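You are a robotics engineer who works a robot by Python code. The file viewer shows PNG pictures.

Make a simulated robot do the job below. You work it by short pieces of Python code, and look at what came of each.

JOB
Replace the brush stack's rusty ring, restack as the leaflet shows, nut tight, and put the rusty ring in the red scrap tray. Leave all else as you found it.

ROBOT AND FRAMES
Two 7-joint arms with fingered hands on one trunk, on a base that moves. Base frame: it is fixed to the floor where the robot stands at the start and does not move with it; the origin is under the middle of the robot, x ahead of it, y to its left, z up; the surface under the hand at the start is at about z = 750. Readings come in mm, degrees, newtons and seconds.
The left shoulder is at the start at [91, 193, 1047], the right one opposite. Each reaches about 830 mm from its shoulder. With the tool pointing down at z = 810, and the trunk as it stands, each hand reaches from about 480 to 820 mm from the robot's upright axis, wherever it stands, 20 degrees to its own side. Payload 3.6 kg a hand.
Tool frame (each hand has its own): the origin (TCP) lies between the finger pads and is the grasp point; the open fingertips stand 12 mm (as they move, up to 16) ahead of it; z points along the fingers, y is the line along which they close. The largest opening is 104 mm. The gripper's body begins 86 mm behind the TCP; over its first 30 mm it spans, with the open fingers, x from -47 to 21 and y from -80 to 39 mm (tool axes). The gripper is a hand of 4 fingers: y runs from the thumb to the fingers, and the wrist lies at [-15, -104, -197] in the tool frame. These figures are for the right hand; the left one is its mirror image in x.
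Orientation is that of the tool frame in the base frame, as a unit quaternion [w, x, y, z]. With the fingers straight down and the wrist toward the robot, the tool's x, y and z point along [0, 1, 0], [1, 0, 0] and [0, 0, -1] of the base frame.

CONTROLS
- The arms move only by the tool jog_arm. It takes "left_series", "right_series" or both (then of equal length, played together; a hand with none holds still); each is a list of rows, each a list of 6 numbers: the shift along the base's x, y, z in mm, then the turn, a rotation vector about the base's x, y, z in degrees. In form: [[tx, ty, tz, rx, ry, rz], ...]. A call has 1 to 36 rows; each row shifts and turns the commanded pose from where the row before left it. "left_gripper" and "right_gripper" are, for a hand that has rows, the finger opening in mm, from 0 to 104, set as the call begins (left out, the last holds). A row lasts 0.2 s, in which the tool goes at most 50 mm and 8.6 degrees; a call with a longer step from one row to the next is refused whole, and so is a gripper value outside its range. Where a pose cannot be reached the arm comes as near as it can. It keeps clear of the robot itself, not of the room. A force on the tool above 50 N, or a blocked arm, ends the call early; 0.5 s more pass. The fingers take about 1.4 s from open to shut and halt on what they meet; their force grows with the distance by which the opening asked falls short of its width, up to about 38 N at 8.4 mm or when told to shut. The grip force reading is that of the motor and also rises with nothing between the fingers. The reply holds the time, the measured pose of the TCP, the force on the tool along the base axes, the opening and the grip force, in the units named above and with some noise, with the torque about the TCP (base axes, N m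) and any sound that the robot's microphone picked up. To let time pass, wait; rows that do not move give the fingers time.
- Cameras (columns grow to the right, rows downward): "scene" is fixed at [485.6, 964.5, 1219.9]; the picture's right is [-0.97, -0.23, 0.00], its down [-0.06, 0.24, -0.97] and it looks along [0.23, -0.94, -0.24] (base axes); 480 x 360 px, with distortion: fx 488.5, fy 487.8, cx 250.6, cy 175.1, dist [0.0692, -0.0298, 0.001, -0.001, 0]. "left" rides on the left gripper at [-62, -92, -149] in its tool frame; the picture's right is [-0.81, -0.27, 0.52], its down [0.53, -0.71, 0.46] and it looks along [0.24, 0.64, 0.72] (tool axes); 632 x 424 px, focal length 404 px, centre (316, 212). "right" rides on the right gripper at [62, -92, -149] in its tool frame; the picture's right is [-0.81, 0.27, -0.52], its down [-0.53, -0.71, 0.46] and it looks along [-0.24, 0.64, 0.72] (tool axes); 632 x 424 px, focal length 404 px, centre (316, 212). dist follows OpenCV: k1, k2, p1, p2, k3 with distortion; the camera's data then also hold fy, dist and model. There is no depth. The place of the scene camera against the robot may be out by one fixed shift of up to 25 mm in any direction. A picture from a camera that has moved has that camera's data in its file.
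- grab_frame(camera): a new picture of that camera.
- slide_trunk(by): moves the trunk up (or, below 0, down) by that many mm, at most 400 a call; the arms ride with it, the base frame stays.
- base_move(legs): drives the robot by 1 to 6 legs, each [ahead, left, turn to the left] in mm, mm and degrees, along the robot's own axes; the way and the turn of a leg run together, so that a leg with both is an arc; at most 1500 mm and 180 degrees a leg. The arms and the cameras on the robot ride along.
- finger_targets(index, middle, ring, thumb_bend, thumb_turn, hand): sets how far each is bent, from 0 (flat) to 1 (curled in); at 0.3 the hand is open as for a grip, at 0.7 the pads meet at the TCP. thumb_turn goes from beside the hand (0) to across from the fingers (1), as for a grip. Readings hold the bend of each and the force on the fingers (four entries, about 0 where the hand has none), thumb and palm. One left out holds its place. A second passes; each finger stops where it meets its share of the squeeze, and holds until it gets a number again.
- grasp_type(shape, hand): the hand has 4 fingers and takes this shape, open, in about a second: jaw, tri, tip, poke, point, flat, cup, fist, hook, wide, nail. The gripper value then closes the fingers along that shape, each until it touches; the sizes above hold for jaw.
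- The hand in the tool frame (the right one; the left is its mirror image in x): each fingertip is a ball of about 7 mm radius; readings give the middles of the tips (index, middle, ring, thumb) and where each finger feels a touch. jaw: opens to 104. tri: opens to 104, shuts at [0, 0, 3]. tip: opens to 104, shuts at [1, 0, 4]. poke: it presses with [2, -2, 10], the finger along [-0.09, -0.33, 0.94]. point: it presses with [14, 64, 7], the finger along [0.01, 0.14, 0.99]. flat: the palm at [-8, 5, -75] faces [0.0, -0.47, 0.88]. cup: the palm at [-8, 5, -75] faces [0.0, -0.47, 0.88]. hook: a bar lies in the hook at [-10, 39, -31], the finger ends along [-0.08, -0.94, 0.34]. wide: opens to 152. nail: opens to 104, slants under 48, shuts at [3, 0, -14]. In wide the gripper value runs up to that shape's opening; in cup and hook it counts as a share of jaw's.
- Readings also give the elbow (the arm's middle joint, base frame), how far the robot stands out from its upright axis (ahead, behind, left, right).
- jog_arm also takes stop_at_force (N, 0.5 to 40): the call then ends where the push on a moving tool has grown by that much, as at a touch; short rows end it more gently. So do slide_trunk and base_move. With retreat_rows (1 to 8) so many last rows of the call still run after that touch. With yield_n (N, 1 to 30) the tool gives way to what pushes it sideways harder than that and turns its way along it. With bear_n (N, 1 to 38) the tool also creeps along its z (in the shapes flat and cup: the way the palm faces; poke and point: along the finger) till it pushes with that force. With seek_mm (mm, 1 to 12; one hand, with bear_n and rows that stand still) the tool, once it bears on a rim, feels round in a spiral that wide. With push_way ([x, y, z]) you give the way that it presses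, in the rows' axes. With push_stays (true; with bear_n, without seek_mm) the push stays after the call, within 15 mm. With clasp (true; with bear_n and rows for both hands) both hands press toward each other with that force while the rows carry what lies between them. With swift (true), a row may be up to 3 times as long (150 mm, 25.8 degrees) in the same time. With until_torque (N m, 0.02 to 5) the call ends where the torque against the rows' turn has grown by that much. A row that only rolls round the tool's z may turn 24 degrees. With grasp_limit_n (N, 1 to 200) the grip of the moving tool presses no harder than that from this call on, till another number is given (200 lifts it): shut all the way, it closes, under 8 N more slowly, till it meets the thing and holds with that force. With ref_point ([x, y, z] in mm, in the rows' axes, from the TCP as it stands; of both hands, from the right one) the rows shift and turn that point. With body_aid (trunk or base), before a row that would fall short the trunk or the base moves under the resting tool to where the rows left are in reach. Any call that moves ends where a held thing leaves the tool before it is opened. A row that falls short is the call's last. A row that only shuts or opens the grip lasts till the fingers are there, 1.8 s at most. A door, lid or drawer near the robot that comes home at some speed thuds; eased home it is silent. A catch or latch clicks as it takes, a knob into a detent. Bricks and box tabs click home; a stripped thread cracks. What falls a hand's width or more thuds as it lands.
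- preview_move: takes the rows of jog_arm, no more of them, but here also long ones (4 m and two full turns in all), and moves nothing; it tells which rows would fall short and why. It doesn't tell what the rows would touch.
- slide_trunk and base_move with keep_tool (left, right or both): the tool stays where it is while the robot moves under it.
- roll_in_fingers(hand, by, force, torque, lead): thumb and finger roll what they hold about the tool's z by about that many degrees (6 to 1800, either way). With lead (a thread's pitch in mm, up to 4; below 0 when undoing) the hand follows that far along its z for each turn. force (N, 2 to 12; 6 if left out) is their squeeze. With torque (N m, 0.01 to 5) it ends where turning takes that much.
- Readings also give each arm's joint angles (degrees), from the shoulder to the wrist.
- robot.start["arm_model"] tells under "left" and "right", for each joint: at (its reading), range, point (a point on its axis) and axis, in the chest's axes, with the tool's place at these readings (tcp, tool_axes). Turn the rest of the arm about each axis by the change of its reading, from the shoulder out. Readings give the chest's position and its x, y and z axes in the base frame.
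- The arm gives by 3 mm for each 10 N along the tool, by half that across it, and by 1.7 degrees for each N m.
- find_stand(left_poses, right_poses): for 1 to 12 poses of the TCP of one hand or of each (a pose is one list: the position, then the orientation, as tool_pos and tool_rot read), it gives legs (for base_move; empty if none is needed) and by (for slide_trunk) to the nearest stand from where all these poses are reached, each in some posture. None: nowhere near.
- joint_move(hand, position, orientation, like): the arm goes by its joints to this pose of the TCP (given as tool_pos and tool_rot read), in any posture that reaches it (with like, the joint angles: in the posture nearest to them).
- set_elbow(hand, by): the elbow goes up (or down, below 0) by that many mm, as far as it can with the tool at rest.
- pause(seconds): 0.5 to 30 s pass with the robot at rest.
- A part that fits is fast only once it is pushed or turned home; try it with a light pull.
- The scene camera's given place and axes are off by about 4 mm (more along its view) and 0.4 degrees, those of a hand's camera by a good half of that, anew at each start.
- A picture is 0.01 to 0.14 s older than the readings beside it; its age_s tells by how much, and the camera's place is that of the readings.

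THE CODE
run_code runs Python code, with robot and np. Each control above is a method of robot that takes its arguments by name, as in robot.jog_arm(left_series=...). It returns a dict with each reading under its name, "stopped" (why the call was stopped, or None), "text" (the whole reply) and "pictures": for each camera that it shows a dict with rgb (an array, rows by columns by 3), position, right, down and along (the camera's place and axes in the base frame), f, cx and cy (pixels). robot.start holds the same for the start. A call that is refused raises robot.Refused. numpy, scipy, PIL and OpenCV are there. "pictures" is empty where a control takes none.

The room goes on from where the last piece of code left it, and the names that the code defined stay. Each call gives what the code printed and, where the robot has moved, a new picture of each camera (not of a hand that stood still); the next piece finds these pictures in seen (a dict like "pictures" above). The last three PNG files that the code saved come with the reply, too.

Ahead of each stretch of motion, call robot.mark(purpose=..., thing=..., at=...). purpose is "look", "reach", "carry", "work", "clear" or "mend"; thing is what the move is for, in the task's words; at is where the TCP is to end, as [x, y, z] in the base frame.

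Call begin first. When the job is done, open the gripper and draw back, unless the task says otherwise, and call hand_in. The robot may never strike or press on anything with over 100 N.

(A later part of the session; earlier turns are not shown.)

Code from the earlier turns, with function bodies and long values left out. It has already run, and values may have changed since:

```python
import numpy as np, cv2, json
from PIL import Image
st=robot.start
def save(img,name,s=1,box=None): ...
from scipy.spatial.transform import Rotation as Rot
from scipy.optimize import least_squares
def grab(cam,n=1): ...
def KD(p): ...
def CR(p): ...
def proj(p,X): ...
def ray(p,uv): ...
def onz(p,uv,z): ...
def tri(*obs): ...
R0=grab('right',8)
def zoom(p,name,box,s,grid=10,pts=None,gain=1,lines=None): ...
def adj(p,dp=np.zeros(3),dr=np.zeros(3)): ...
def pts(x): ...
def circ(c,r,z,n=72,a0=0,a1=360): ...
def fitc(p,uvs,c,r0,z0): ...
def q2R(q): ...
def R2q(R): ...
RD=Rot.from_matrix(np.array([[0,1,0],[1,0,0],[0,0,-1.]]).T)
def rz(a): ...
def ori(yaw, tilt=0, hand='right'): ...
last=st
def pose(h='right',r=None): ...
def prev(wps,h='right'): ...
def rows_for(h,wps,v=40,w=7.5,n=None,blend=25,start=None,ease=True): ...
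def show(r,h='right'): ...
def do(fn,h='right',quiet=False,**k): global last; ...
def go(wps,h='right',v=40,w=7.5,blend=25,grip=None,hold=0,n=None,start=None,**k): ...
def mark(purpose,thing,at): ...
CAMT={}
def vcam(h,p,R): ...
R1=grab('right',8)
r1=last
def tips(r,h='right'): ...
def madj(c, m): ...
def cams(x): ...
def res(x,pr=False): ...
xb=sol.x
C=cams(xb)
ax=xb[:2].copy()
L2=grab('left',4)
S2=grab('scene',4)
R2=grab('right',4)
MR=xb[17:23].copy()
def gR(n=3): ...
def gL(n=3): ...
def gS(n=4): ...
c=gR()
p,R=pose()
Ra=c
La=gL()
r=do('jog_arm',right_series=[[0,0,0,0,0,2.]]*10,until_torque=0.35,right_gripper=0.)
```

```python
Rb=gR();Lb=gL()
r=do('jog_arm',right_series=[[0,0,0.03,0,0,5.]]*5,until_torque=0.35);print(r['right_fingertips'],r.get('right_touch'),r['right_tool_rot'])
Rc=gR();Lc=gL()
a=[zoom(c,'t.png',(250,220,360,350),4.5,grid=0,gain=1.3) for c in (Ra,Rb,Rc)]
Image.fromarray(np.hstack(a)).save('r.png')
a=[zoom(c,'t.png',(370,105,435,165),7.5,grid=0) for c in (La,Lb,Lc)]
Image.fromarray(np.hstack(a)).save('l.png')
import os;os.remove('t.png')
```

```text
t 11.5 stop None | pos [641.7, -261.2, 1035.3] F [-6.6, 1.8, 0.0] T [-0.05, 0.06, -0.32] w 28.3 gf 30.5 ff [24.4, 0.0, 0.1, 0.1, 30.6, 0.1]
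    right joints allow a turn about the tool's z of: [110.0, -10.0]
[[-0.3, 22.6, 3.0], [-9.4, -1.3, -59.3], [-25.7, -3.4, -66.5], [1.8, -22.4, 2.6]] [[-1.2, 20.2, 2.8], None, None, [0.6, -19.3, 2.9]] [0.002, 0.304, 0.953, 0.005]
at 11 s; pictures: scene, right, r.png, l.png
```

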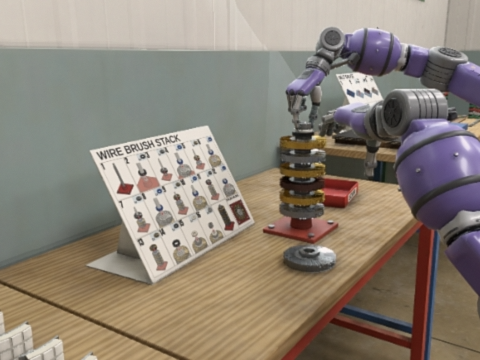

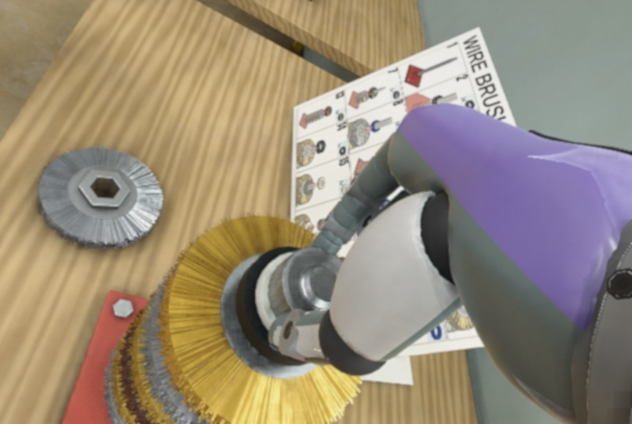

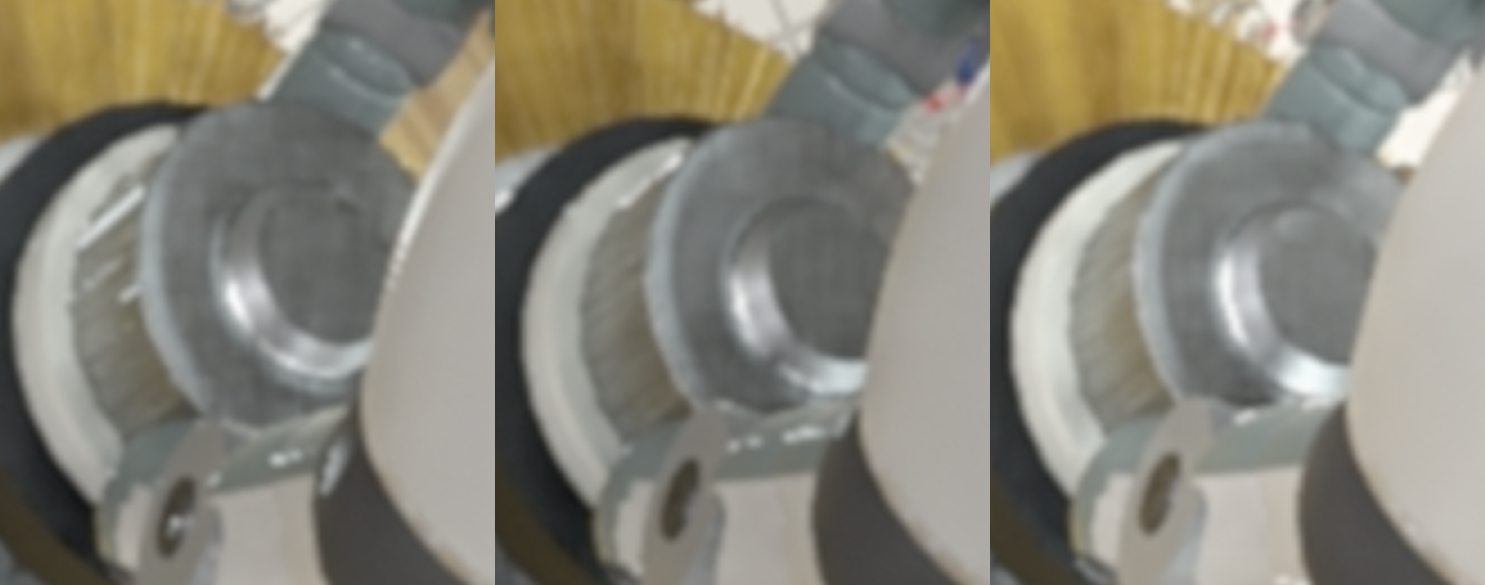

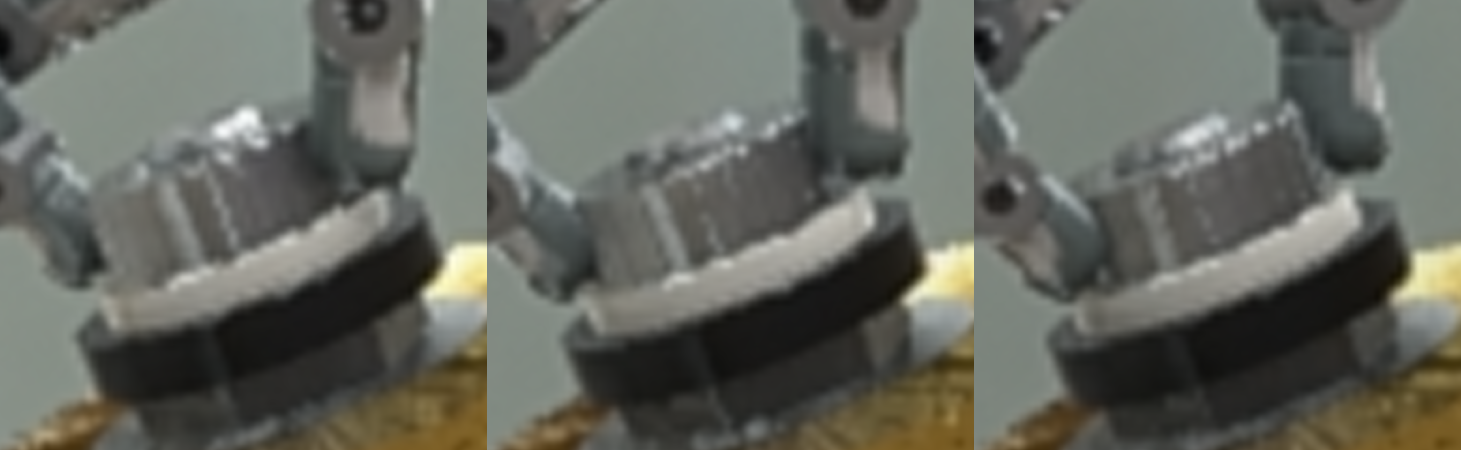

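```python
def samp(c,X):
    sh=X.shape[:-1];uv=proj(c,X.reshape(-1,3)).reshape(*sh,2).astype(np.float32)
    return cv2.remap(c['rgb'].astype(np.float32),uv[...,0],uv[...,1],cv2.INTER_CUBIC)
def top(c,ctr,z,half=40,s=8):
    g=np.arange(-half*s,half*s)/s
    X=np.stack([ctr[0]-g[:,None]+0*g[None],ctr[1]-g[None]+0*g[:,None],np.full((len(g),len(g)),z)],-1)
    return samp(c,X)
def norm(a,lo=2,hi=98):
    l,h=np.percentile(a,[lo,hi]);return np.clip((a-l)/(h-l)*255,0,255).astype(np.uint8)
Rc=gR(12);Lc=gL(12)
out=[]
for c in (Ra,Rb,Rc):
    t=top(c,ax,1038,24,10).mean(2);t=t-cv2.GaussianBlur(t,(0,0),14);out.append(np.clip(128+t*14,0,255).astype(np.uint8))
Image.fromarray(np.hstack(out)).save('r.png')
out=[]
for c in (C['L1'],La,Lb,Lc):
    th=np.radians(np.linspace(50,200,1200));z=np.linspace(1042,1014,200)
    X=np.stack([ax[0]+19.7*np.cos(th)[None]+0*z[:,None],ax[1]+19.7*np.sin(th)[None]+0*z[:,None],z[:,None]+0*th[None]],-1)
    out.append(np.clip(samp(c,X),0,255).astype(np.uint8))
Image.fromarray(np.vstack(out)).save('l.png')
```

```text
at 11 s; pictures: r.png, l.png
```

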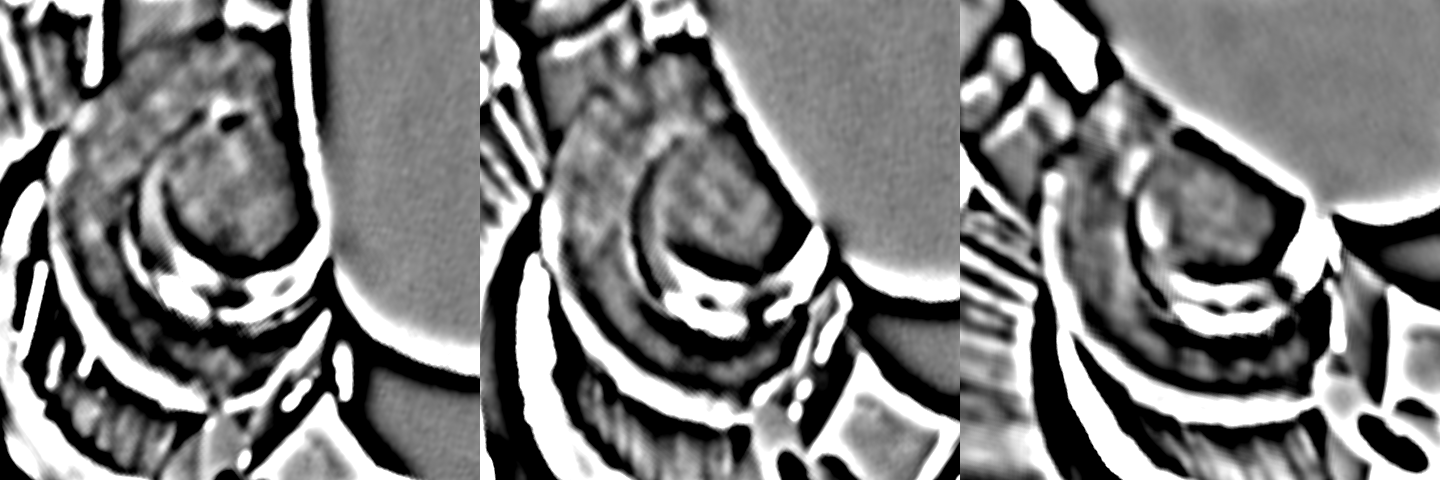

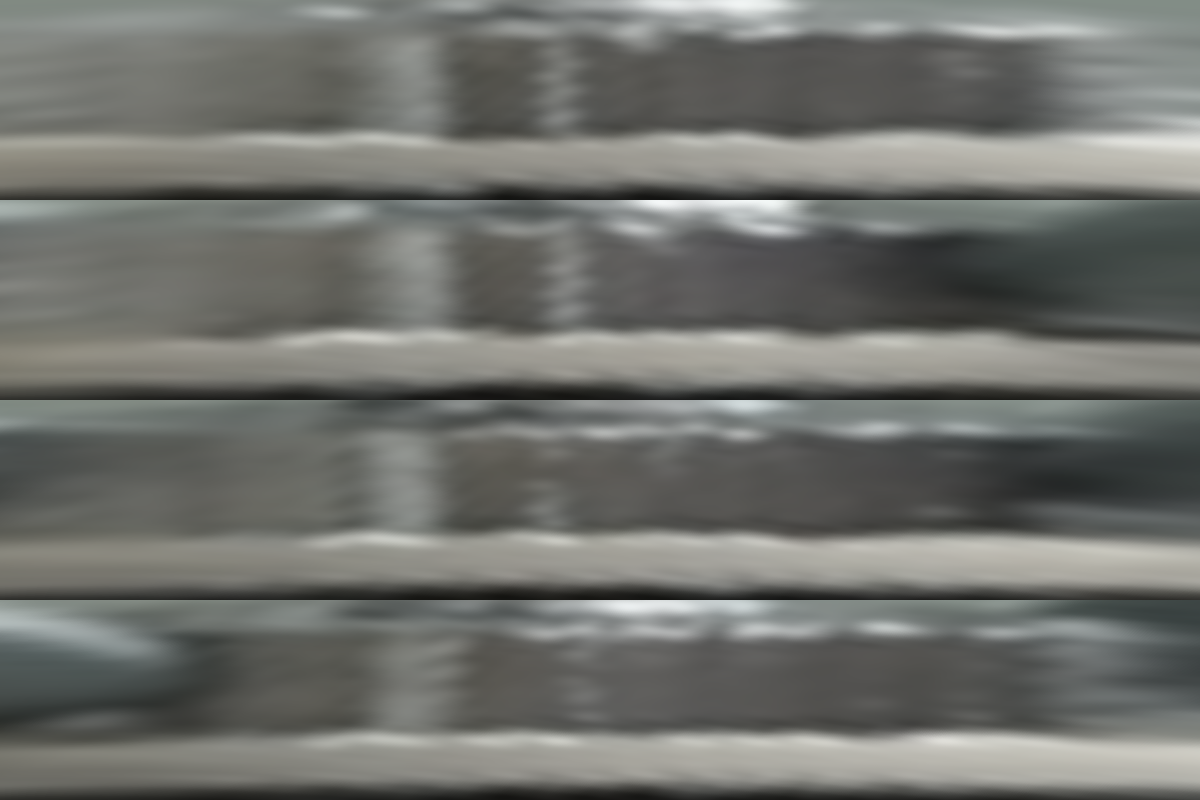

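```python
r=do('roll_in_fingers',hand='right',by=-360,force=10,torque=0.6,lead=-2.5);print(r['right_fingertips'],r['right_tool_rot'])
Ld=gL(6);Rd=gR(4)
a=[zoom(c,'l.png',(370,100,435,165),10,grid=0) for c in (Lc,Ld)]
Image.fromarray(np.hstack(a)).save('l.png')
zoom(Rd,'r.png',(240,210,380,370),5,gain=1.3)
```

```text
t 65.1 stop the grip shut on nothing | pos [647.9, -288.5, 1035.5] F [-0.5, -3.4, 0.9] T [0.0, 0.0, 0.0] w 0.0 gf 10.0 ff [0.0, 0.0, 0.1, 0.1, 0.0, 0.1]
    fingers rolled: -170.0 | strokes: 3 | stopped: the grip shut on nothing
[[1.8, -1.3, 2.7], [-9.4, -1.3, -59.3], [-25.7, -3.4, -66.5], [-1.7, -10.6, 1.1]] [0.006, 0.802, 0.598, 0.001]
at 65 s; pictures: scene, right, l.png, r.png
```

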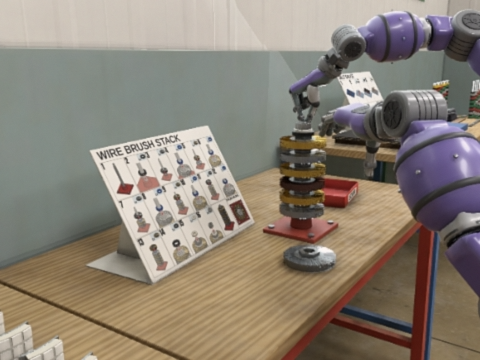

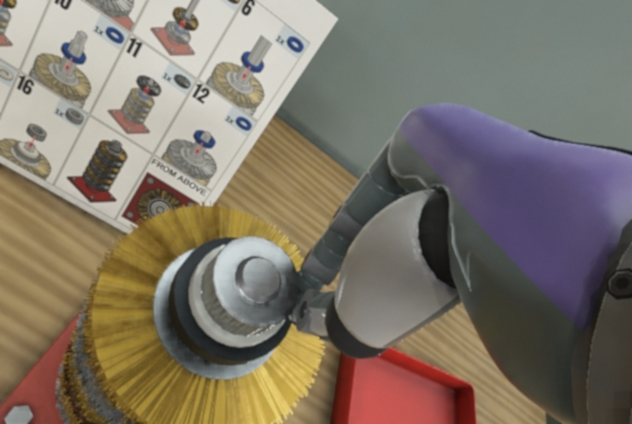

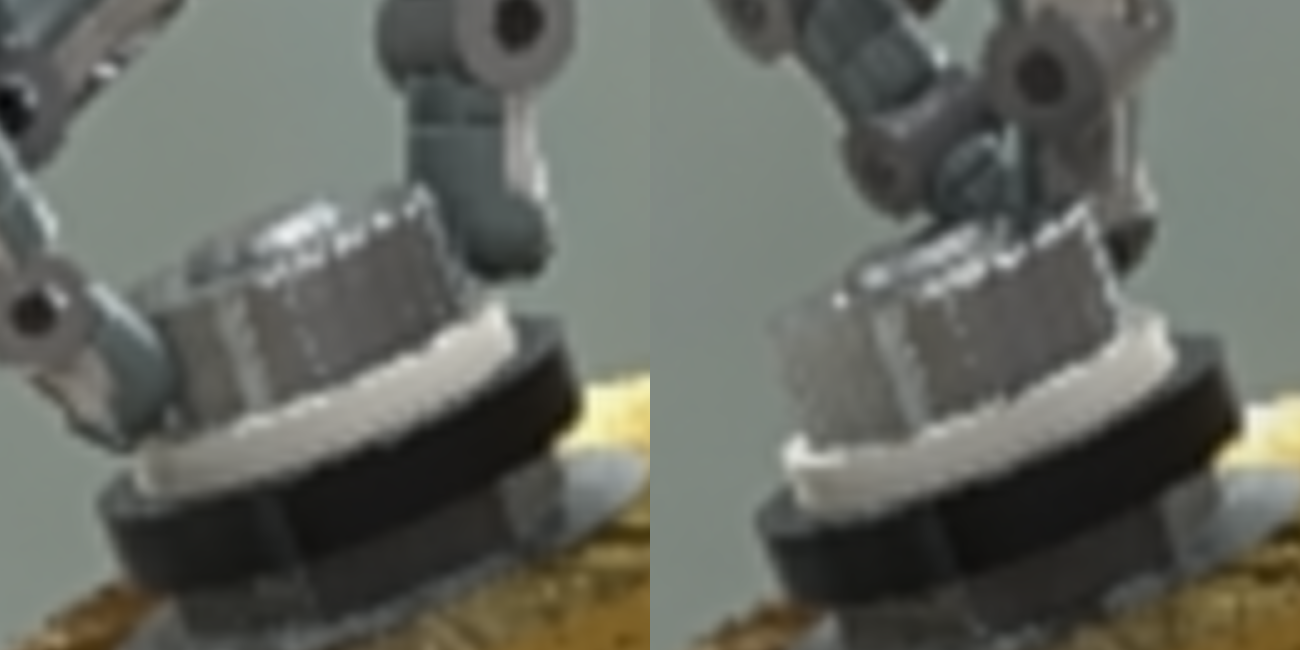

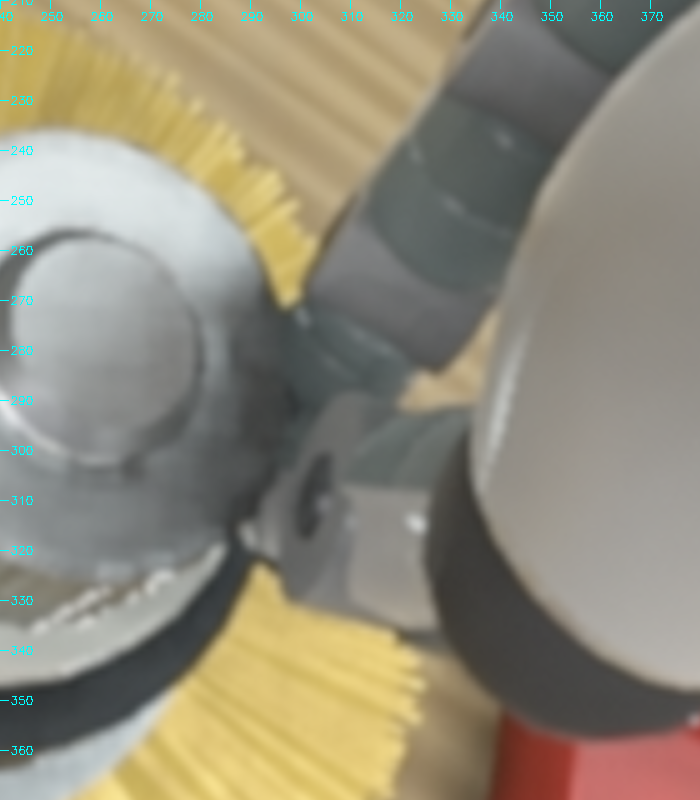

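```python
print(last['text'])
MT=np.mean([CAMT['right'][1],pose('right',r1)[1].inv().apply(CR(R1))],0);U,S_,Vt=np.linalg.svd(MT);MT=U@Vt
OT=np.array([62,-92,-149.])
def raw(c): # undo mount correction (first order)
    return madj(c,-MR)
def tcp_from(c,corrected=True):
    if corrected: c=raw(c)
    R=Rot.from_matrix(CR(c).T@MT); return c['position']-R.apply(OT),R
for n,c,rd in (('R0',madj(R0,MR),(365.4,-362.6,1094.9)),('R1',madj(R1,MR),(642.4,-257.3,1085)),('R2',madj(R2,MR),(642.2,-259.5,1033.4)),('Ra',Ra,(643.7,-260.2,1032.5)),('Rb',Rb,(643,-257.1,1034.2)),('Rc',Rc,(641.7,-261.2,1035.3)),('Rd',Rd,(647.9,-288.5,1035.5))):
    p,R=tcp_from(c);print(n,p,rd,(R*RD.inv()).as_euler('zyx',degrees=True))
def edgefit(c,ctr,r,z,a0=0,a1=360,n=90,w=2.0,sign=0,free='xyr',ch=None,show=False):
    # fit a horizontal circle to image edges
    v=dict(x=ctr[0],y=ctr[1],r=r,z=z)
    for it in range(3):
        th=np.radians(np.linspace(a0,a1,n));rr=v['r']+np.linspace(-w,w,41)
        X=np.stack([v['x']+np.cos(th)[:,None]*rr,v['y']+np.sin(th)[:,None]*rr,np.full((n,41),v['z'])],-1)
        I=samp(c,X);g=np.gradient(cv2.GaussianBlur(I,(5,1),0),axis=1)
        gm=np.linalg.norm(g,axis=2) if sign==0 else sign*(g.mean(2) if ch is None else g@np.array(ch,float))
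        k=gm[:,2:-2].argmax(1)+2;uv=proj(c,X[np.arange(n),k]);wt=np.clip(gm[np.arange(n),k]/np.median(gm.max(1)),0,1)
        def f(u):
            vv=dict(v);vv.update(zip(free,u));q=onz(c,uv,vv['z']);return wt*(np.hypot(q[:,0]-vv['x'],q[:,1]-vv['y'])-vv['r'])
        s=least_squares(f,[v[k_] for k_ in free],loss='cauchy',f_scale=.25);v.update(zip(free,s.x));w=max(w*.7,1.)
    return np.array([v['x'],v['y'],v['z'],v['r'],np.median(abs(s.fun))]),uv
Image.fromarray(np.clip(np.hstack([top(c,ax,1039.5,36,7) for c in (C['R1'],Rc,Rd)]),0,255).astype(np.uint8)).save('r.png')
for c in (C['R1'],Rd): print(edgefit(c,ax,8.2,1040,sign=0,w=1.5)[0])
```

```text
clock: 65.1
left_tool_pos: [514.7, 50.7, 1030.2]
left_tool_rot: [0.324, 0.888, 0.327, -0.002]
left_force: [-0.7, -0.6, 0.5]
left_mean force: [0.03, 0.21, -0.03]
left_ft_torque: [0.03, 0.02, -0.03]
left_grip_width: 103.8
left_gripper_force: 0.1
left_shape: jaw
left_bend: [0.3, 0.3, 0.3, 0.3, 0.97]
left_finger forces: [0.0, 0.1, 0.0, 0.0, 0.0, 0.1]
left_fingertips: [[-6.2, 58.4, 3.2], [11.0, 59.2, 4.8], [27.9, 60.3, -0.1], [1.0, -59.3, 2.6]]
left_joint angles: [87.4, 43.1, -24.0, 121.5, 80.3, -61.3, 14.4]
left_elbow: [293.1, 396.4, 925.4]
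right_tool_pos: [647.9, -288.5, 1035.5]
right_tool_rot: [0.006, 0.802, 0.598, 0.001]
right_force: [-0.5, -3.4, 0.9]
right_mean force: [0.82, -4.72, 0.21]
right_ft_torque: [0.0, 0.0, 0.0]
right_grip_width: 0.0
right_gripper_force: 10.0
right_shape: tip
right_bend: [0.71, 1.0, 1.0, 0.66, 1.0]
right_finger forces: [0.0, 0.0, 0.1, 0.1, 0.0, 0.1]
right_fingertips: [[1.8, -1.3, 2.7], [-9.4, -1.3, -59.3], [-25.7, -3.4, -66.5], [-1.7, -10.6, 1.1]]
right_joint angles: [-1.3, 144.5, 35.5, 80.8, 105.4, -56.0, 48.6]
right_elbow: [271.2, -360.4, 1242.8]
trunk travel left (down, up): [-275.0, 261.0]
robot x, y, heading: [1.9, 3.3, -0.1]
stands out: [693.0, 288.0, 474.0, 437.0]
chest position: [75.3, -1.0, 1058.1]
chest axes: [[0.8143, 0.0002, -0.5804], [0.0, 1.0, 0.0003], [0.5804, -0.0002, 0.8143]]
fingers rolled: -170.0
strokes: 3
stopped: the grip shut on nothing
R0 [ 365.199 -363.085 1094.945] (365.4, -362.6, 1094.9) [ 0.051 -0.057  0.129]
R1 [ 643.432 -256.943 1084.796] (642.4, -257.3, 1085) [10.17   0.217  0.016]
R2 [ 643.722 -260.827 1032.87 ] (642.2, -259.5, 1033.4) [ 9.555 -0.312  0.095]
Ra [ 644.856 -259.608 1033.364] (643.7, -260.2, 1032.5) [ 9.669 -0.329  0.14 ]
Rb [ 643.346 -259.293 1034.076] (643, -257.1, 1034.2) [29.658 -0.162  0.218]
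Rc [ 643.42  -261.151 1033.936] (641.7, -261.2, 1035.3) [54.502 -0.24   0.446]
Rd [ 649.759 -289.291 1035.357] (647.9, -288.5, 1035.5) [-16.504  -0.643  -0.507]
[ 643.888 -260.075 1040.       8.247    0.105]
[ 644.188 -259.572 1040.       9.558    0.317]
at 65 s; pictures: r.png
```

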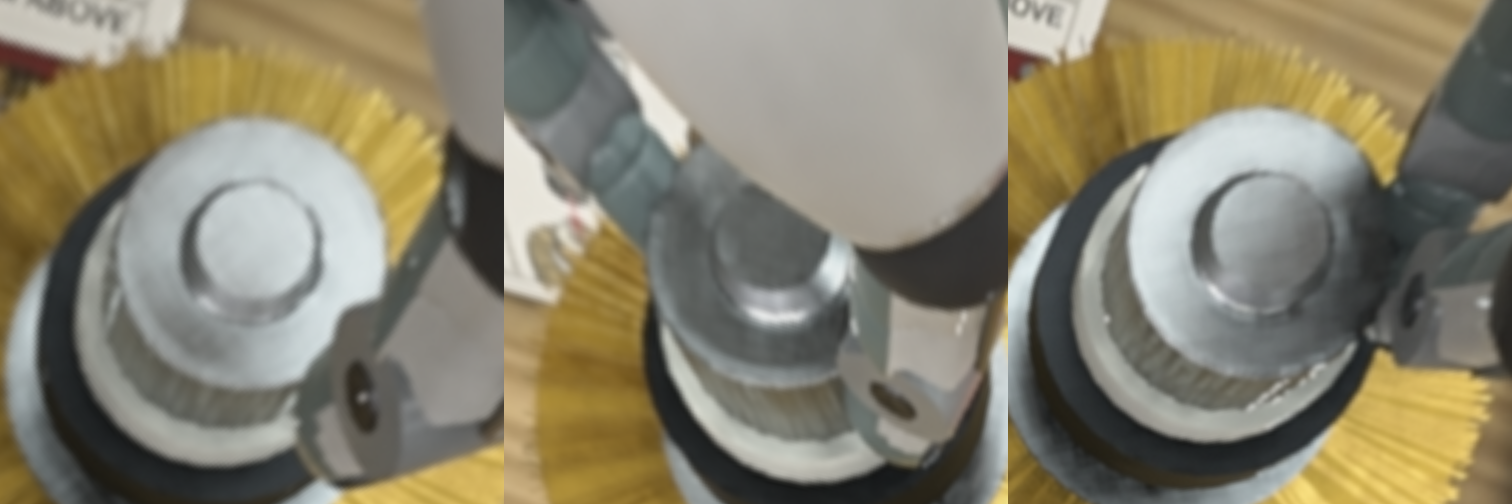

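```python
def prevq(rows,h='right'):
    r=robot.preview_move(**{h+'_series':[[float(v) for v in w] for w in rows]});print('\n'.join(l for l in r['text'].split('\n') if 'fingertips' not in l));return r
p,R=tcp_from(Rd)
d=np.r_[ax+[0.6,0],1035.5]-p
for y0 in (-35,-45,-55):
    print(y0);prevq([list(d)+[0,0,y0+16.5]]+[[0,0,0,0,0,10]]*14)
# arm model
AM=st['arm_model']
def fk(q,h='right',r=None):
    r=r or last;m=AM[h];Rm=np.eye(3);t=np.zeros(3);pts_=[]
    for i in range(7):
        a=np.array(m['axis'][i]);pt=np.array(m['point'][i]);pts_.append(Rm@pt+t)
        Ri=Rot.from_rotvec(a/np.linalg.norm(a)*np.radians(q[i]-m['at'][i])).as_matrix()
        t=t+Rm@(pt-Ri@pt);Rm=Rm@Ri
    Cx=np.array(r['chest axes']).T;c0=np.array(r['chest position'])
    return c0+Cx@(Rm@np.array(m['tcp'])+t),Rot.from_matrix(Cx@Rm@np.array(m['tool_axes']).T),[c0+Cx@v for v in pts_]
print(fk(last['right_joint angles'])[0],fk(last['right_joint angles'])[2][3])
def ik(P,R,q0,h='right',wq=0.02):
    rg=np.array(AM[h]['range']);q0=np.clip(q0,rg[:,0]+.1,rg[:,1]-.1)
    def f(q):
        p,S,_=fk(q,h);return np.r_[p-P,np.degrees((S*R.inv()).as_rotvec())*3,wq*(q-q0)]
    s=least_squares(f,q0,bounds=(rg[:,0],rg[:,1]));return s.x,np.linalg.norm(s.fun[:6])
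q=np.array(last['right_joint angles'])
for y in range(-60,91,15):
    qq,e=ik(np.r_[ax,1035],ori(y),q);print(y,qq.round(),round(e,1))
```

```text
-35
right hand would fall short: row 13, 14, 15 (row 13: joint 2 at its end (1 is at the shoulder); short by 2.0 mm and 11.0 degrees; no clear posture reaches the last pose from here; it does with the base 100.0 mm ahead and 0.0 to the left; it does with the tool turned by [8.0, -29.0, 0.0] degrees about the base axes; with body_aid the robot looks for a place from which the rows are in reach)
-45
right hand would fall short: row 14, 15 (row 14: joint 2 at its end (1 is at the shoulder); short by 2.0 mm and 10.0 degrees; no clear posture reaches the last pose from here; it does with the base 100.0 mm ahead and 0.0 to the left; it does with the tool turned by [2.0, -30.0, 0.0] degrees about the base axes; with body_aid the robot looks for a place from which the rows are in reach)
-55
right hand would fall short: row 15 (row 15: joint 2 at its end (1 is at the shoulder); short by 2.0 mm and 10.0 degrees; no clear posture reaches the last pose from here; it does with the base 100.0 mm ahead and 0.0 to the left; it does with the tool turned by [19.0, -23.0, 0.0] degrees about the base axes; with body_aid the robot looks for a place from which the rows are in reach)
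[ 650.201 -289.156 1035.427] [ 268.561 -361.076 1243.431]
-60 [ -33.  147.   89.   73.   66. -109.   90.] 1.6
-45 [-13. 147.  57.  78.  88. -84.  82.] 0.0
-30 [ -5. 147.  44.  82.  97. -68.  69.] 0.0
-15 [ -1. 146.  36.  84. 106. -56.  51.] 0.0
0 [ -3. 141.  42.  82. 110. -54.  32.] 0.0
15 [ -8. 137.  49.  78. 116. -55.  10.] 0.0
30 [-14. 135.  57.  72. 124. -60. -12.] 0.0
45 [-20. 136.  64.  62. 131. -68. -32.] 0.0
60 [-26. 141.  70.  50. 136. -79. -51.] 0.0
75 [-35. 147.  89.  34. 127. -95. -66.] 2.5
90 [ -36.  147.   90.   34.  128. -100.  -79.] 19.0
at 65 s; pictures: scene
```

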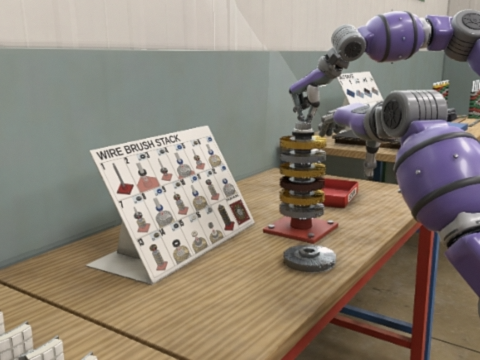

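```python
mark('mend','nut',[643.3,-259.7,1036])
p,R=tcp_from(Rd)
rows=[[0,-2,0.5,0,0,0]]+[[0]*6]*3+rows_for('right',[(np.r_[ax+[0.6,0],1036],ori(-40))],start=(p+[0,-2,.5],R),v=9,w=7)
r=do('jog_arm',right_series=rows,right_gripper=54.)
c=gR();p,R=tcp_from(c);print(p,(R*RD.inv()).as_euler('zyx',degrees=True),r['right_fingertips'])
zoom(c,'r.png',(240,210,380,370),5,gain=1.3,lines=[proj(c,circ(ax,19.7,1039)),proj(c,circ(ax,24,1022.5))])
```

```text
t 67.6 stop None | pos [643.1, -259.4, 1036.7] F [-0.1, 0.4, 0.2] T [-0.01, -0.03, 0.0] w 53.6 gf 0.1 ff [0.0, 0.1, 0.0, 0.0, 0.0, 0.0]
    right joints allow a turn about the tool's z of: [10.0, -110.0]
[ 642.425 -260.267 1036.549] [-40.133  -0.174  -0.141] [[-0.4, 34.2, 4.0], [-9.1, -4.6, -46.8], [-24.6, -7.6, -54.9], [0.0, -35.2, 3.0]]
at 68 s; pictures: scene, right, r.png
```

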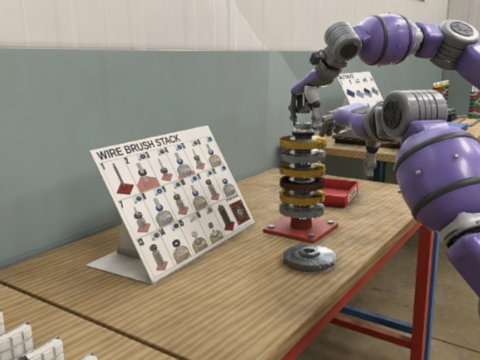

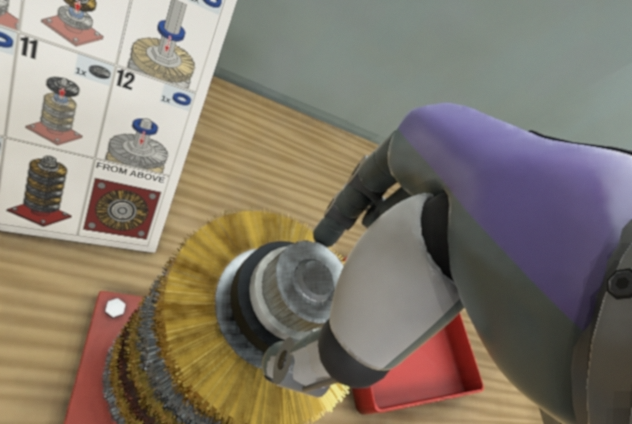

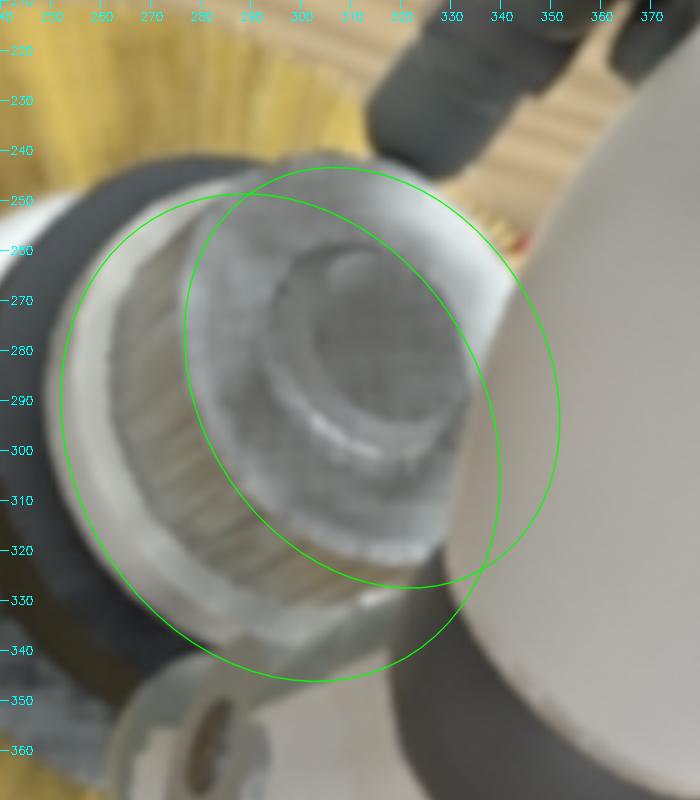

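```python
def toolcam(c):
    # camera in a frame fixed to the tool
    q=dict(position=OT.copy(),right=MT[0],down=MT[1],along=MT[2],f=c['f'],cx=c['cx'],cy=c['cy'],rgb=c['rgb'])
    return madj(q,MR)
def fitpts(c,uv,r,z,free='xy',x0=None):
    v=dict(x=(ax if x0 is None else x0)[0],y=(ax if x0 is None else x0)[1],r=r,z=z)
    def f(u):
        vv=dict(v);vv.update(zip(free,u));q=onz(c,uv,vv['z']);return np.hypot(q[:,0]-vv['x'],q[:,1]-vv['y'])-vv['r']
    s=least_squares(f,[v[k] for k in free]);v.update(zip(free,s.x));return np.array([v['x'],v['y'],v['z'],v['r'],np.abs(s.fun).max()])
uv=[(275.6,275),(281,253),(305,240),(328,249),(343,266),(282,297),(300,316),(321,323)]
for free in ('xy','xyz','xyr'):
    e=fitpts(c,uv,19.7,1039,free);print(e,R.inv().apply(e[:3]-p))
uv=[(281,275),(286,254),(309,242.5),(330,248),(343,260),(285,297),(295,313)]
pa,Ra_=tcp_from(Ra)
for free in ('xy','xyz','xyr'):
    e=fitpts(Ra,uv,19.7,1037.5,free);print(e,Ra_.inv().apply(e[:3]-pa))
```

```text
[ 644.552 -259.566 1039.      19.7      0.569] [ 1.908  1.184 -2.446]
[ 645.296 -261.294 1036.408   19.7      0.231] [1.065 2.856 0.152]
[ 644.688 -259.4   1039.      19.358    0.229] [ 2.122  1.181 -2.446]
[ 645.069 -259.733 1037.5     19.7      0.375] [-0.153  0.214 -4.135]
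[ 644.316 -259.591 1038.505   19.7      0.377] [ 0.114 -0.498 -5.144]
[ 645.037 -259.897 1037.5     19.831    0.38 ] [-0.31   0.155 -4.135]
at 68 s; pictures: none, as the robot has not moved
```

```python
mark('work','nut',[644,-259.7,1037])
Le=gL(6)
r=do('jog_arm',right_series=[[1.6,0.5,0,0,0,0]],right_gripper=46.,quiet=True)
r=do('jog_arm',right_series=[[0]*6]+[[0,0,.07,0,0,a] for a in (6,10,12,12,12,12,12,10,8,6)],right_gripper=0.,grasp_limit_n=12);print(r.get('right_touch'),r['right_fingertips'])
c=gR();p,R=tcp_from(c);print(p,(R*RD.inv()).as_euler('zyx',degrees=True))
Lf=gL(6)
a=[zoom(c_,'l.png',(370,100,435,165),10,grid=0) for c_ in (Le,Lf)]
Image.fromarray(np.hstack(a)).save('l.png')
zoom(c,'r.png',(240,210,380,370),5,gain=1.3)
```

```text
t 71.4 stop None | pos [641.5, -251.3, 1038.2] F [-11.9, 11.7, 0.3] T [0.06, 0.02, -0.11] w 18.9 gf 11.7 ff [7.5, 0.1, 0.0, 0.0, 15.7, 0.0]
    right joints allow a turn about the tool's z of: [110.0, -10.0]
[[-2.7, 11.9, 2.8], None, None, [10.2, -12.3, 3.7]] [[0.7, 15.6, 2.9], [-8.2, -2.8, -59.5], [-24.8, -4.0, -65.3], [14.6, -6.2, 0.5]]
[ 640.759 -250.996 1038.184] [60.027 -0.265  0.498]
at 71 s; pictures: scene, right, l.png, r.png
```

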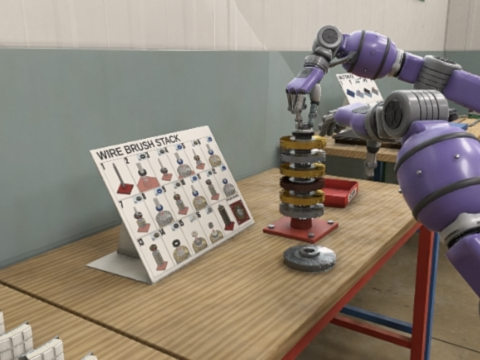

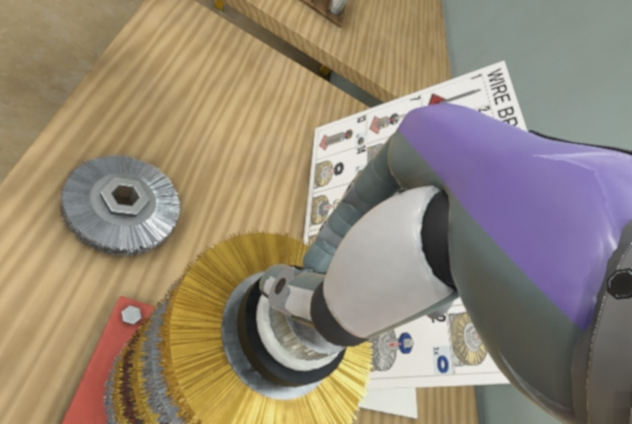

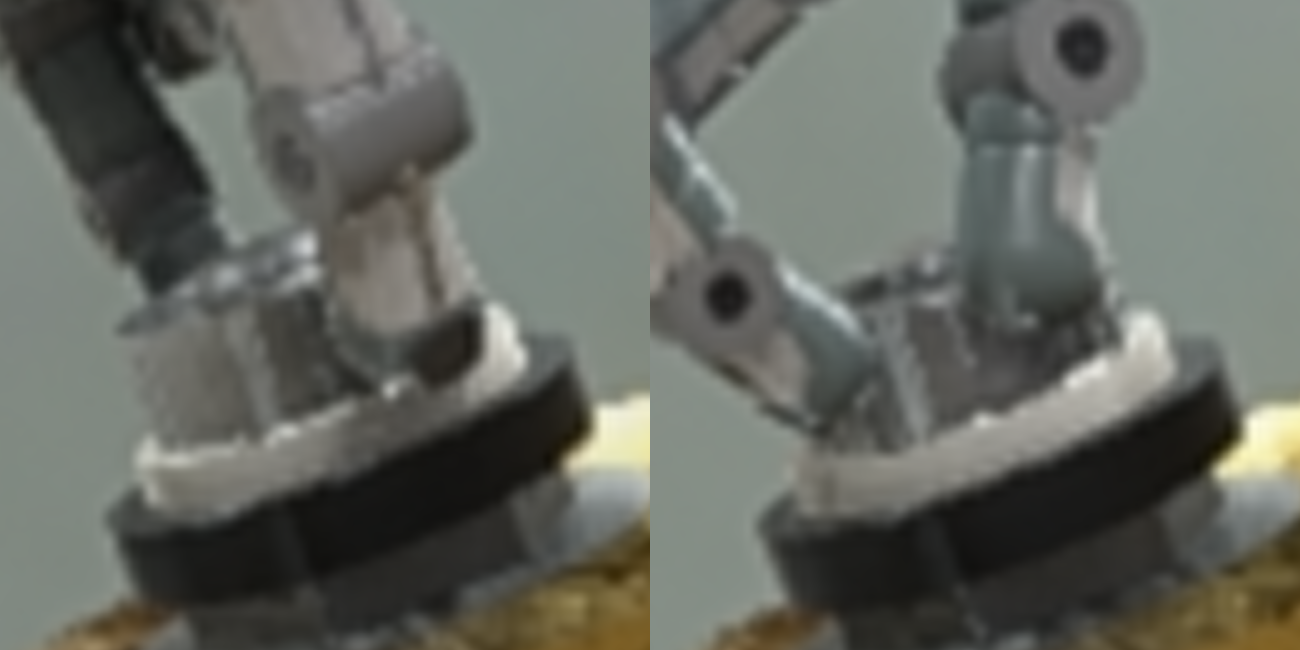

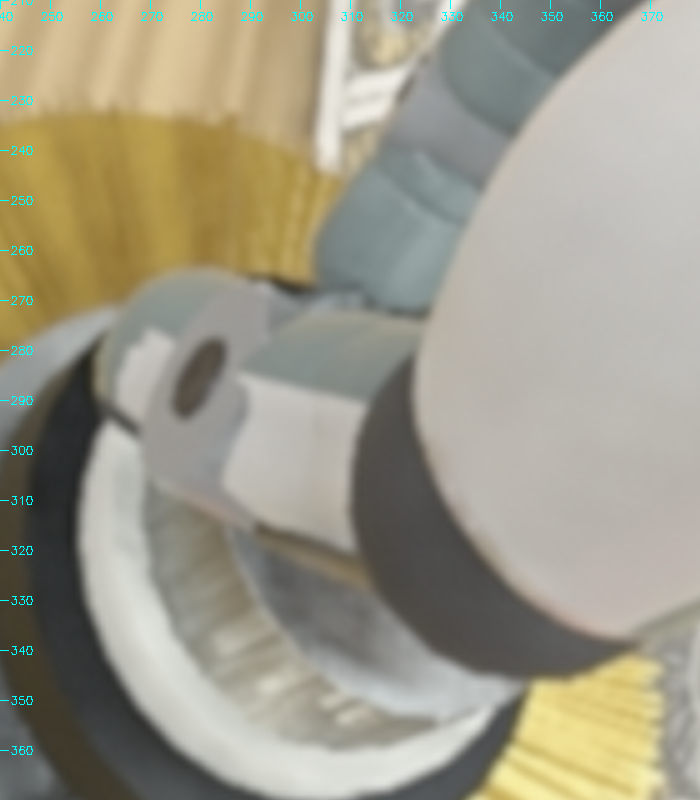

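```python
def reg(c,ref,box=(380,230,560,380)):
    x0,y0,x1,y1=box
    a=ref['rgb'].mean(2).astype(np.float32)[y0:y1,x0:x1];b=c['rgb'].mean(2).astype(np.float32)[y0:y1,x0:x1]
    W=np.eye(2,3,dtype=np.float32);cc,W=cv2.findTransformECC(a,b,W,cv2.MOTION_EUCLIDEAN,(3,100,1e-6),None,3)
    W=W.astype(float);W[:,2]+=np.array([x0,y0])-W[:,:2]@np.array([x0,y0])
    q=dict(ref);q['rgb']=cv2.warpAffine(c['rgb'].astype(np.float32),W,(c['rgb'].shape[1],c['rgb'].shape[0]),flags=cv2.INTER_CUBIC+cv2.WARP_INVERSE_MAP);return q,W
def side(c,z0,z1,half=40,s=10,ctr=None,ticks=5):
    ctr=ax if ctr is None else ctr
    d=np.r_[ctr-c['position'][:2],0];d/=np.linalg.norm(d);e=np.array([d[1],-d[0],0])
    g=np.arange(-half*s,half*s)/s;z=z1-np.arange(int((z1-z0)*s))/s
    X=np.r_[ctr,0]+g[None,:,None]*e+z[:,None,None]*np.array([0,0,1.])
    o=np.ascontiguousarray(np.clip(samp(c,X),0,255).astype(np.uint8))
    if ticks:
        for zz in range(int(np.ceil(z0/ticks)*ticks),int(z1),ticks):
            y=int((z1-zz)*s);cv2.line(o,(0,y),(10,y),(0,255,255),1);cv2.putText(o,str(zz),(12,y+4),0,.35,(0,255,255),1)
        cv2.line(o,(int(half*s),0),(int(half*s),12),(0,255,255),1);cv2.line(o,(int(half*s),o.shape[0]-12),(int(half*s),o.shape[0]),(0,255,255),1)
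    return o
ims=[]
for c_ in (C['L1'],Lc,Ld,Le):
    q,W=reg(c_,C['L1']);print(W.round(3).tolist());ims.append(side(q,1000,1050,36,10))
Image.fromarray(np.vstack([np.hstack(ims[:2]),np.hstack(ims[2:])])).save('l.png')
print(last['text'])
```

```text
[[1.0, 0.0, -0.0], [-0.0, 1.0, -0.0]]
[[1.0, -0.0, -0.424], [0.0, 1.0, -0.188]]
[[1.0, -0.004, 1.562], [0.004, 1.0, 0.183]]
[[1.0, -0.004, 1.595], [0.004, 1.0, 0.331]]
clock: 71.4
left_tool_pos: [513.7, 53.0, 1029.8]
left_tool_rot: [0.325, 0.887, 0.328, -0.001]
left_force: [-0.2, 0.0, -0.6]
left_ft_torque: [0.03, 0.03, 0.02]
left_grip_width: 103.8
left_gripper_force: 0.1
left_shape: jaw
left_bend: [0.3, 0.3, 0.3, 0.3, 0.97]
left_finger forces: [0.0, 0.1, 0.1, 0.0, 0.0, 0.0]
left_fingertips: [[-6.2, 58.4, 3.2], [11.0, 59.2, 4.8], [27.9, 60.3, -0.1], [1.0, -59.3, 2.6]]
left_joint angles: [87.5, 43.1, -24.0, 121.5, 80.3, -61.3, 14.5]
left_elbow: [294.1, 397.2, 922.4]
right_tool_pos: [641.5, -251.3, 1038.2]
right_tool_rot: [0.001, 0.259, 0.966, 0.004]
right_force: [-11.9, 11.7, 0.3]
right_ft_torque: [0.06, 0.02, -0.11]
right_grip_width: 18.9
right_gripper_force: 11.7
right_shape: tip
right_bend: [0.64, 1.0, 1.0, 0.64, 0.95]
right_finger forces: [7.5, 0.1, 0.0, 0.0, 15.7, 0.0]
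right_fingertips: [[0.7, 15.6, 2.9], [-8.2, -2.8, -59.5], [-24.8, -4.0, -65.3], [14.6, -6.2, 0.5]]
right_touch: [[-2.7, 11.9, 2.8], -, -, [10.2, -12.3, 3.7]]
right_joint angles: [-30.9, 139.6, 81.7, 50.6, 127.5, -81.6, -47.5]
right_elbow: [326.7, -372.7, 1147.4]
right joints allow a turn about the tool's z of: [110.0, -10.0]
trunk travel left (down, up): [-275.0, 261.0]
robot x, y, heading: [1.8, 3.3, -0.1]
stands out: [696.0, 289.0, 476.0, 462.0]
chest position: [73.7, 0.9, 1058.1]
chest axes: [[0.8147, -0.0007, -0.5799], [0.0, 1.0, -0.0012], [0.5799, 0.001, 0.8147]]
at 71 s; pictures: l.png
```

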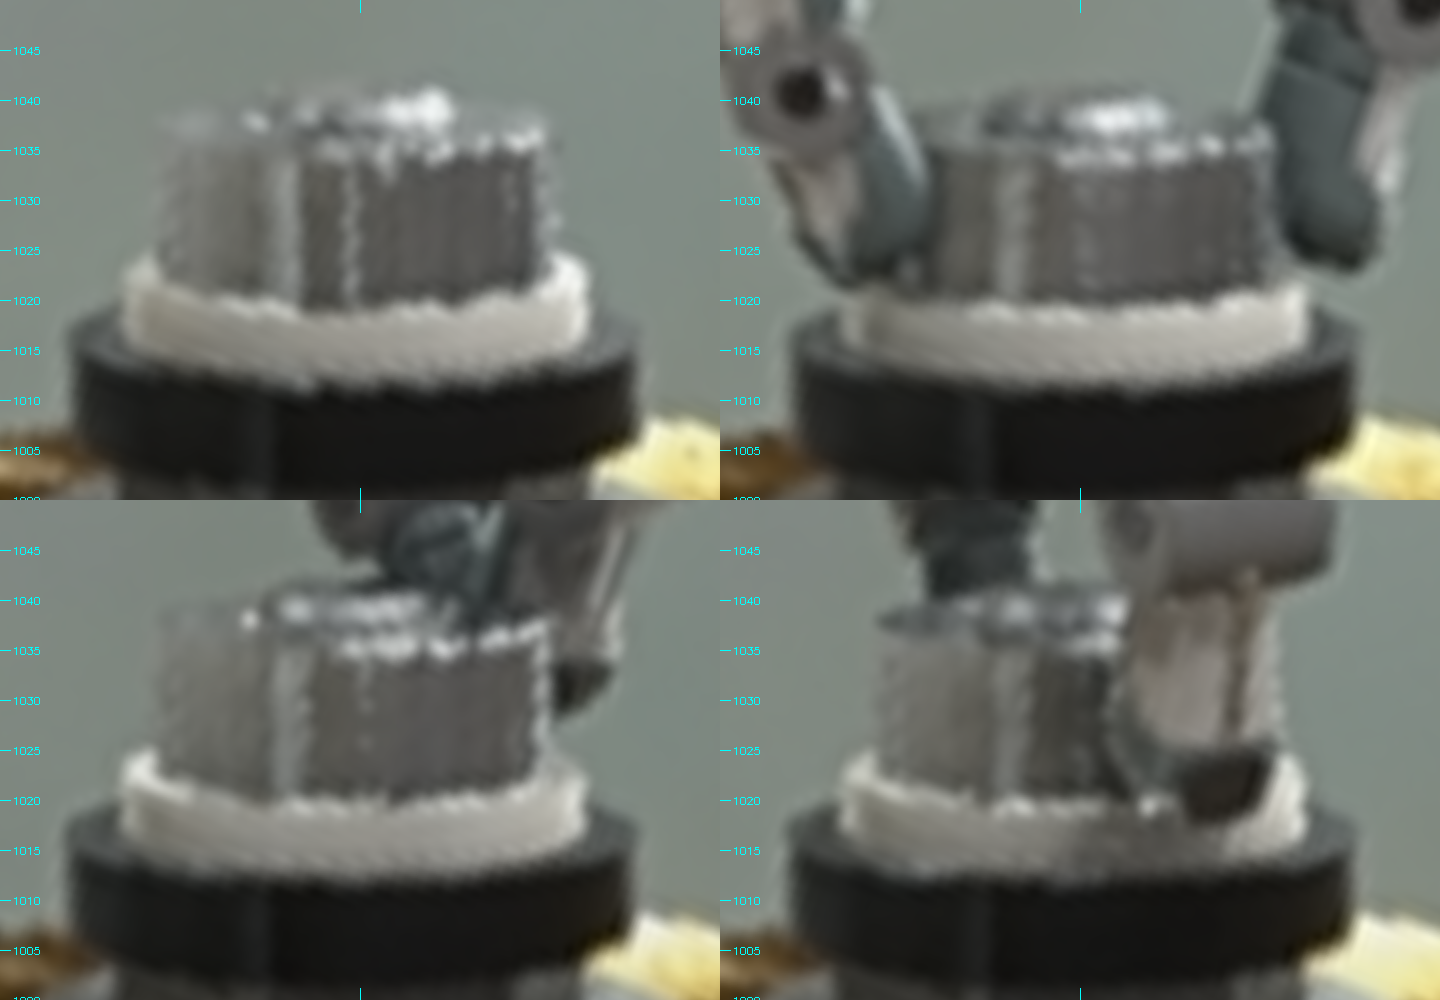

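```python
mark('mend','nut',[643.3,-259.7,1066])
p,R=tcp_from(c)
rows=[[0.5,-2,1,0,0,0],[0.5,-2,1,0,0,0],[.5,-2,2,0,0,0]]+rows_for('right',[(np.r_[ax+[0.6,0],1066],ori(-30))],start=(p+[1.5,-6,4],R),v=9,w=8)
r=do('jog_arm',right_series=rows,right_gripper=70.)
Rg=gR(6);Lg=gL(8);p,R=tcp_from(Rg);print(p,(R*RD.inv()).as_euler('zyx',degrees=True))
r=do('grasp_type',shape='tri',hand='right');print(r['right_fingertips'],r['right_bend'])
q,W=reg(Lg,C['L1']);Image.fromarray(np.hstack([side(C['L1'],970,1050,45,8),side(q,970,1050,45,8)])).save('l.png')
Image.fromarray(np.clip(np.hstack([top(c_,ax,1038,36,9) for c_ in (C['R1'],Rg)]),0,255).astype(np.uint8)).save('r.png')
```

```text
t 75.2 stop None | pos [647.7, -266.5, 1064.4] F [-0.5, -0.6, 0.5] T [0.03, -0.01, -0.04] w 71.6 gf 0.0 ff [0.0, 0.1, 0.0, 0.0, 0.1, 0.0]
    right joints allow a turn about the tool's z of: [20.0, -90.0]
[ 648.347 -266.    1065.302] [-30.148   0.333   0.122]
t 76.1 stop None | pos [647.7, -266.8, 1064.3] F [0.2, -0.1, 0.5] T [-0.02, 0.0, 0.0] w 97.0 gf 0.0 ff [0.1, 0.0, 0.0, 0.0, 0.0, 0.0]
[[9.1, 56.8, 3.1], [-9.0, 53.7, 5.6], [-25.6, -6.7, -56.4], [-0.4, -59.2, 2.0]] [0.31, 0.34, 0.95, 0.33, 0.98]
at 76 s; pictures: scene, right, l.png, r.png
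```

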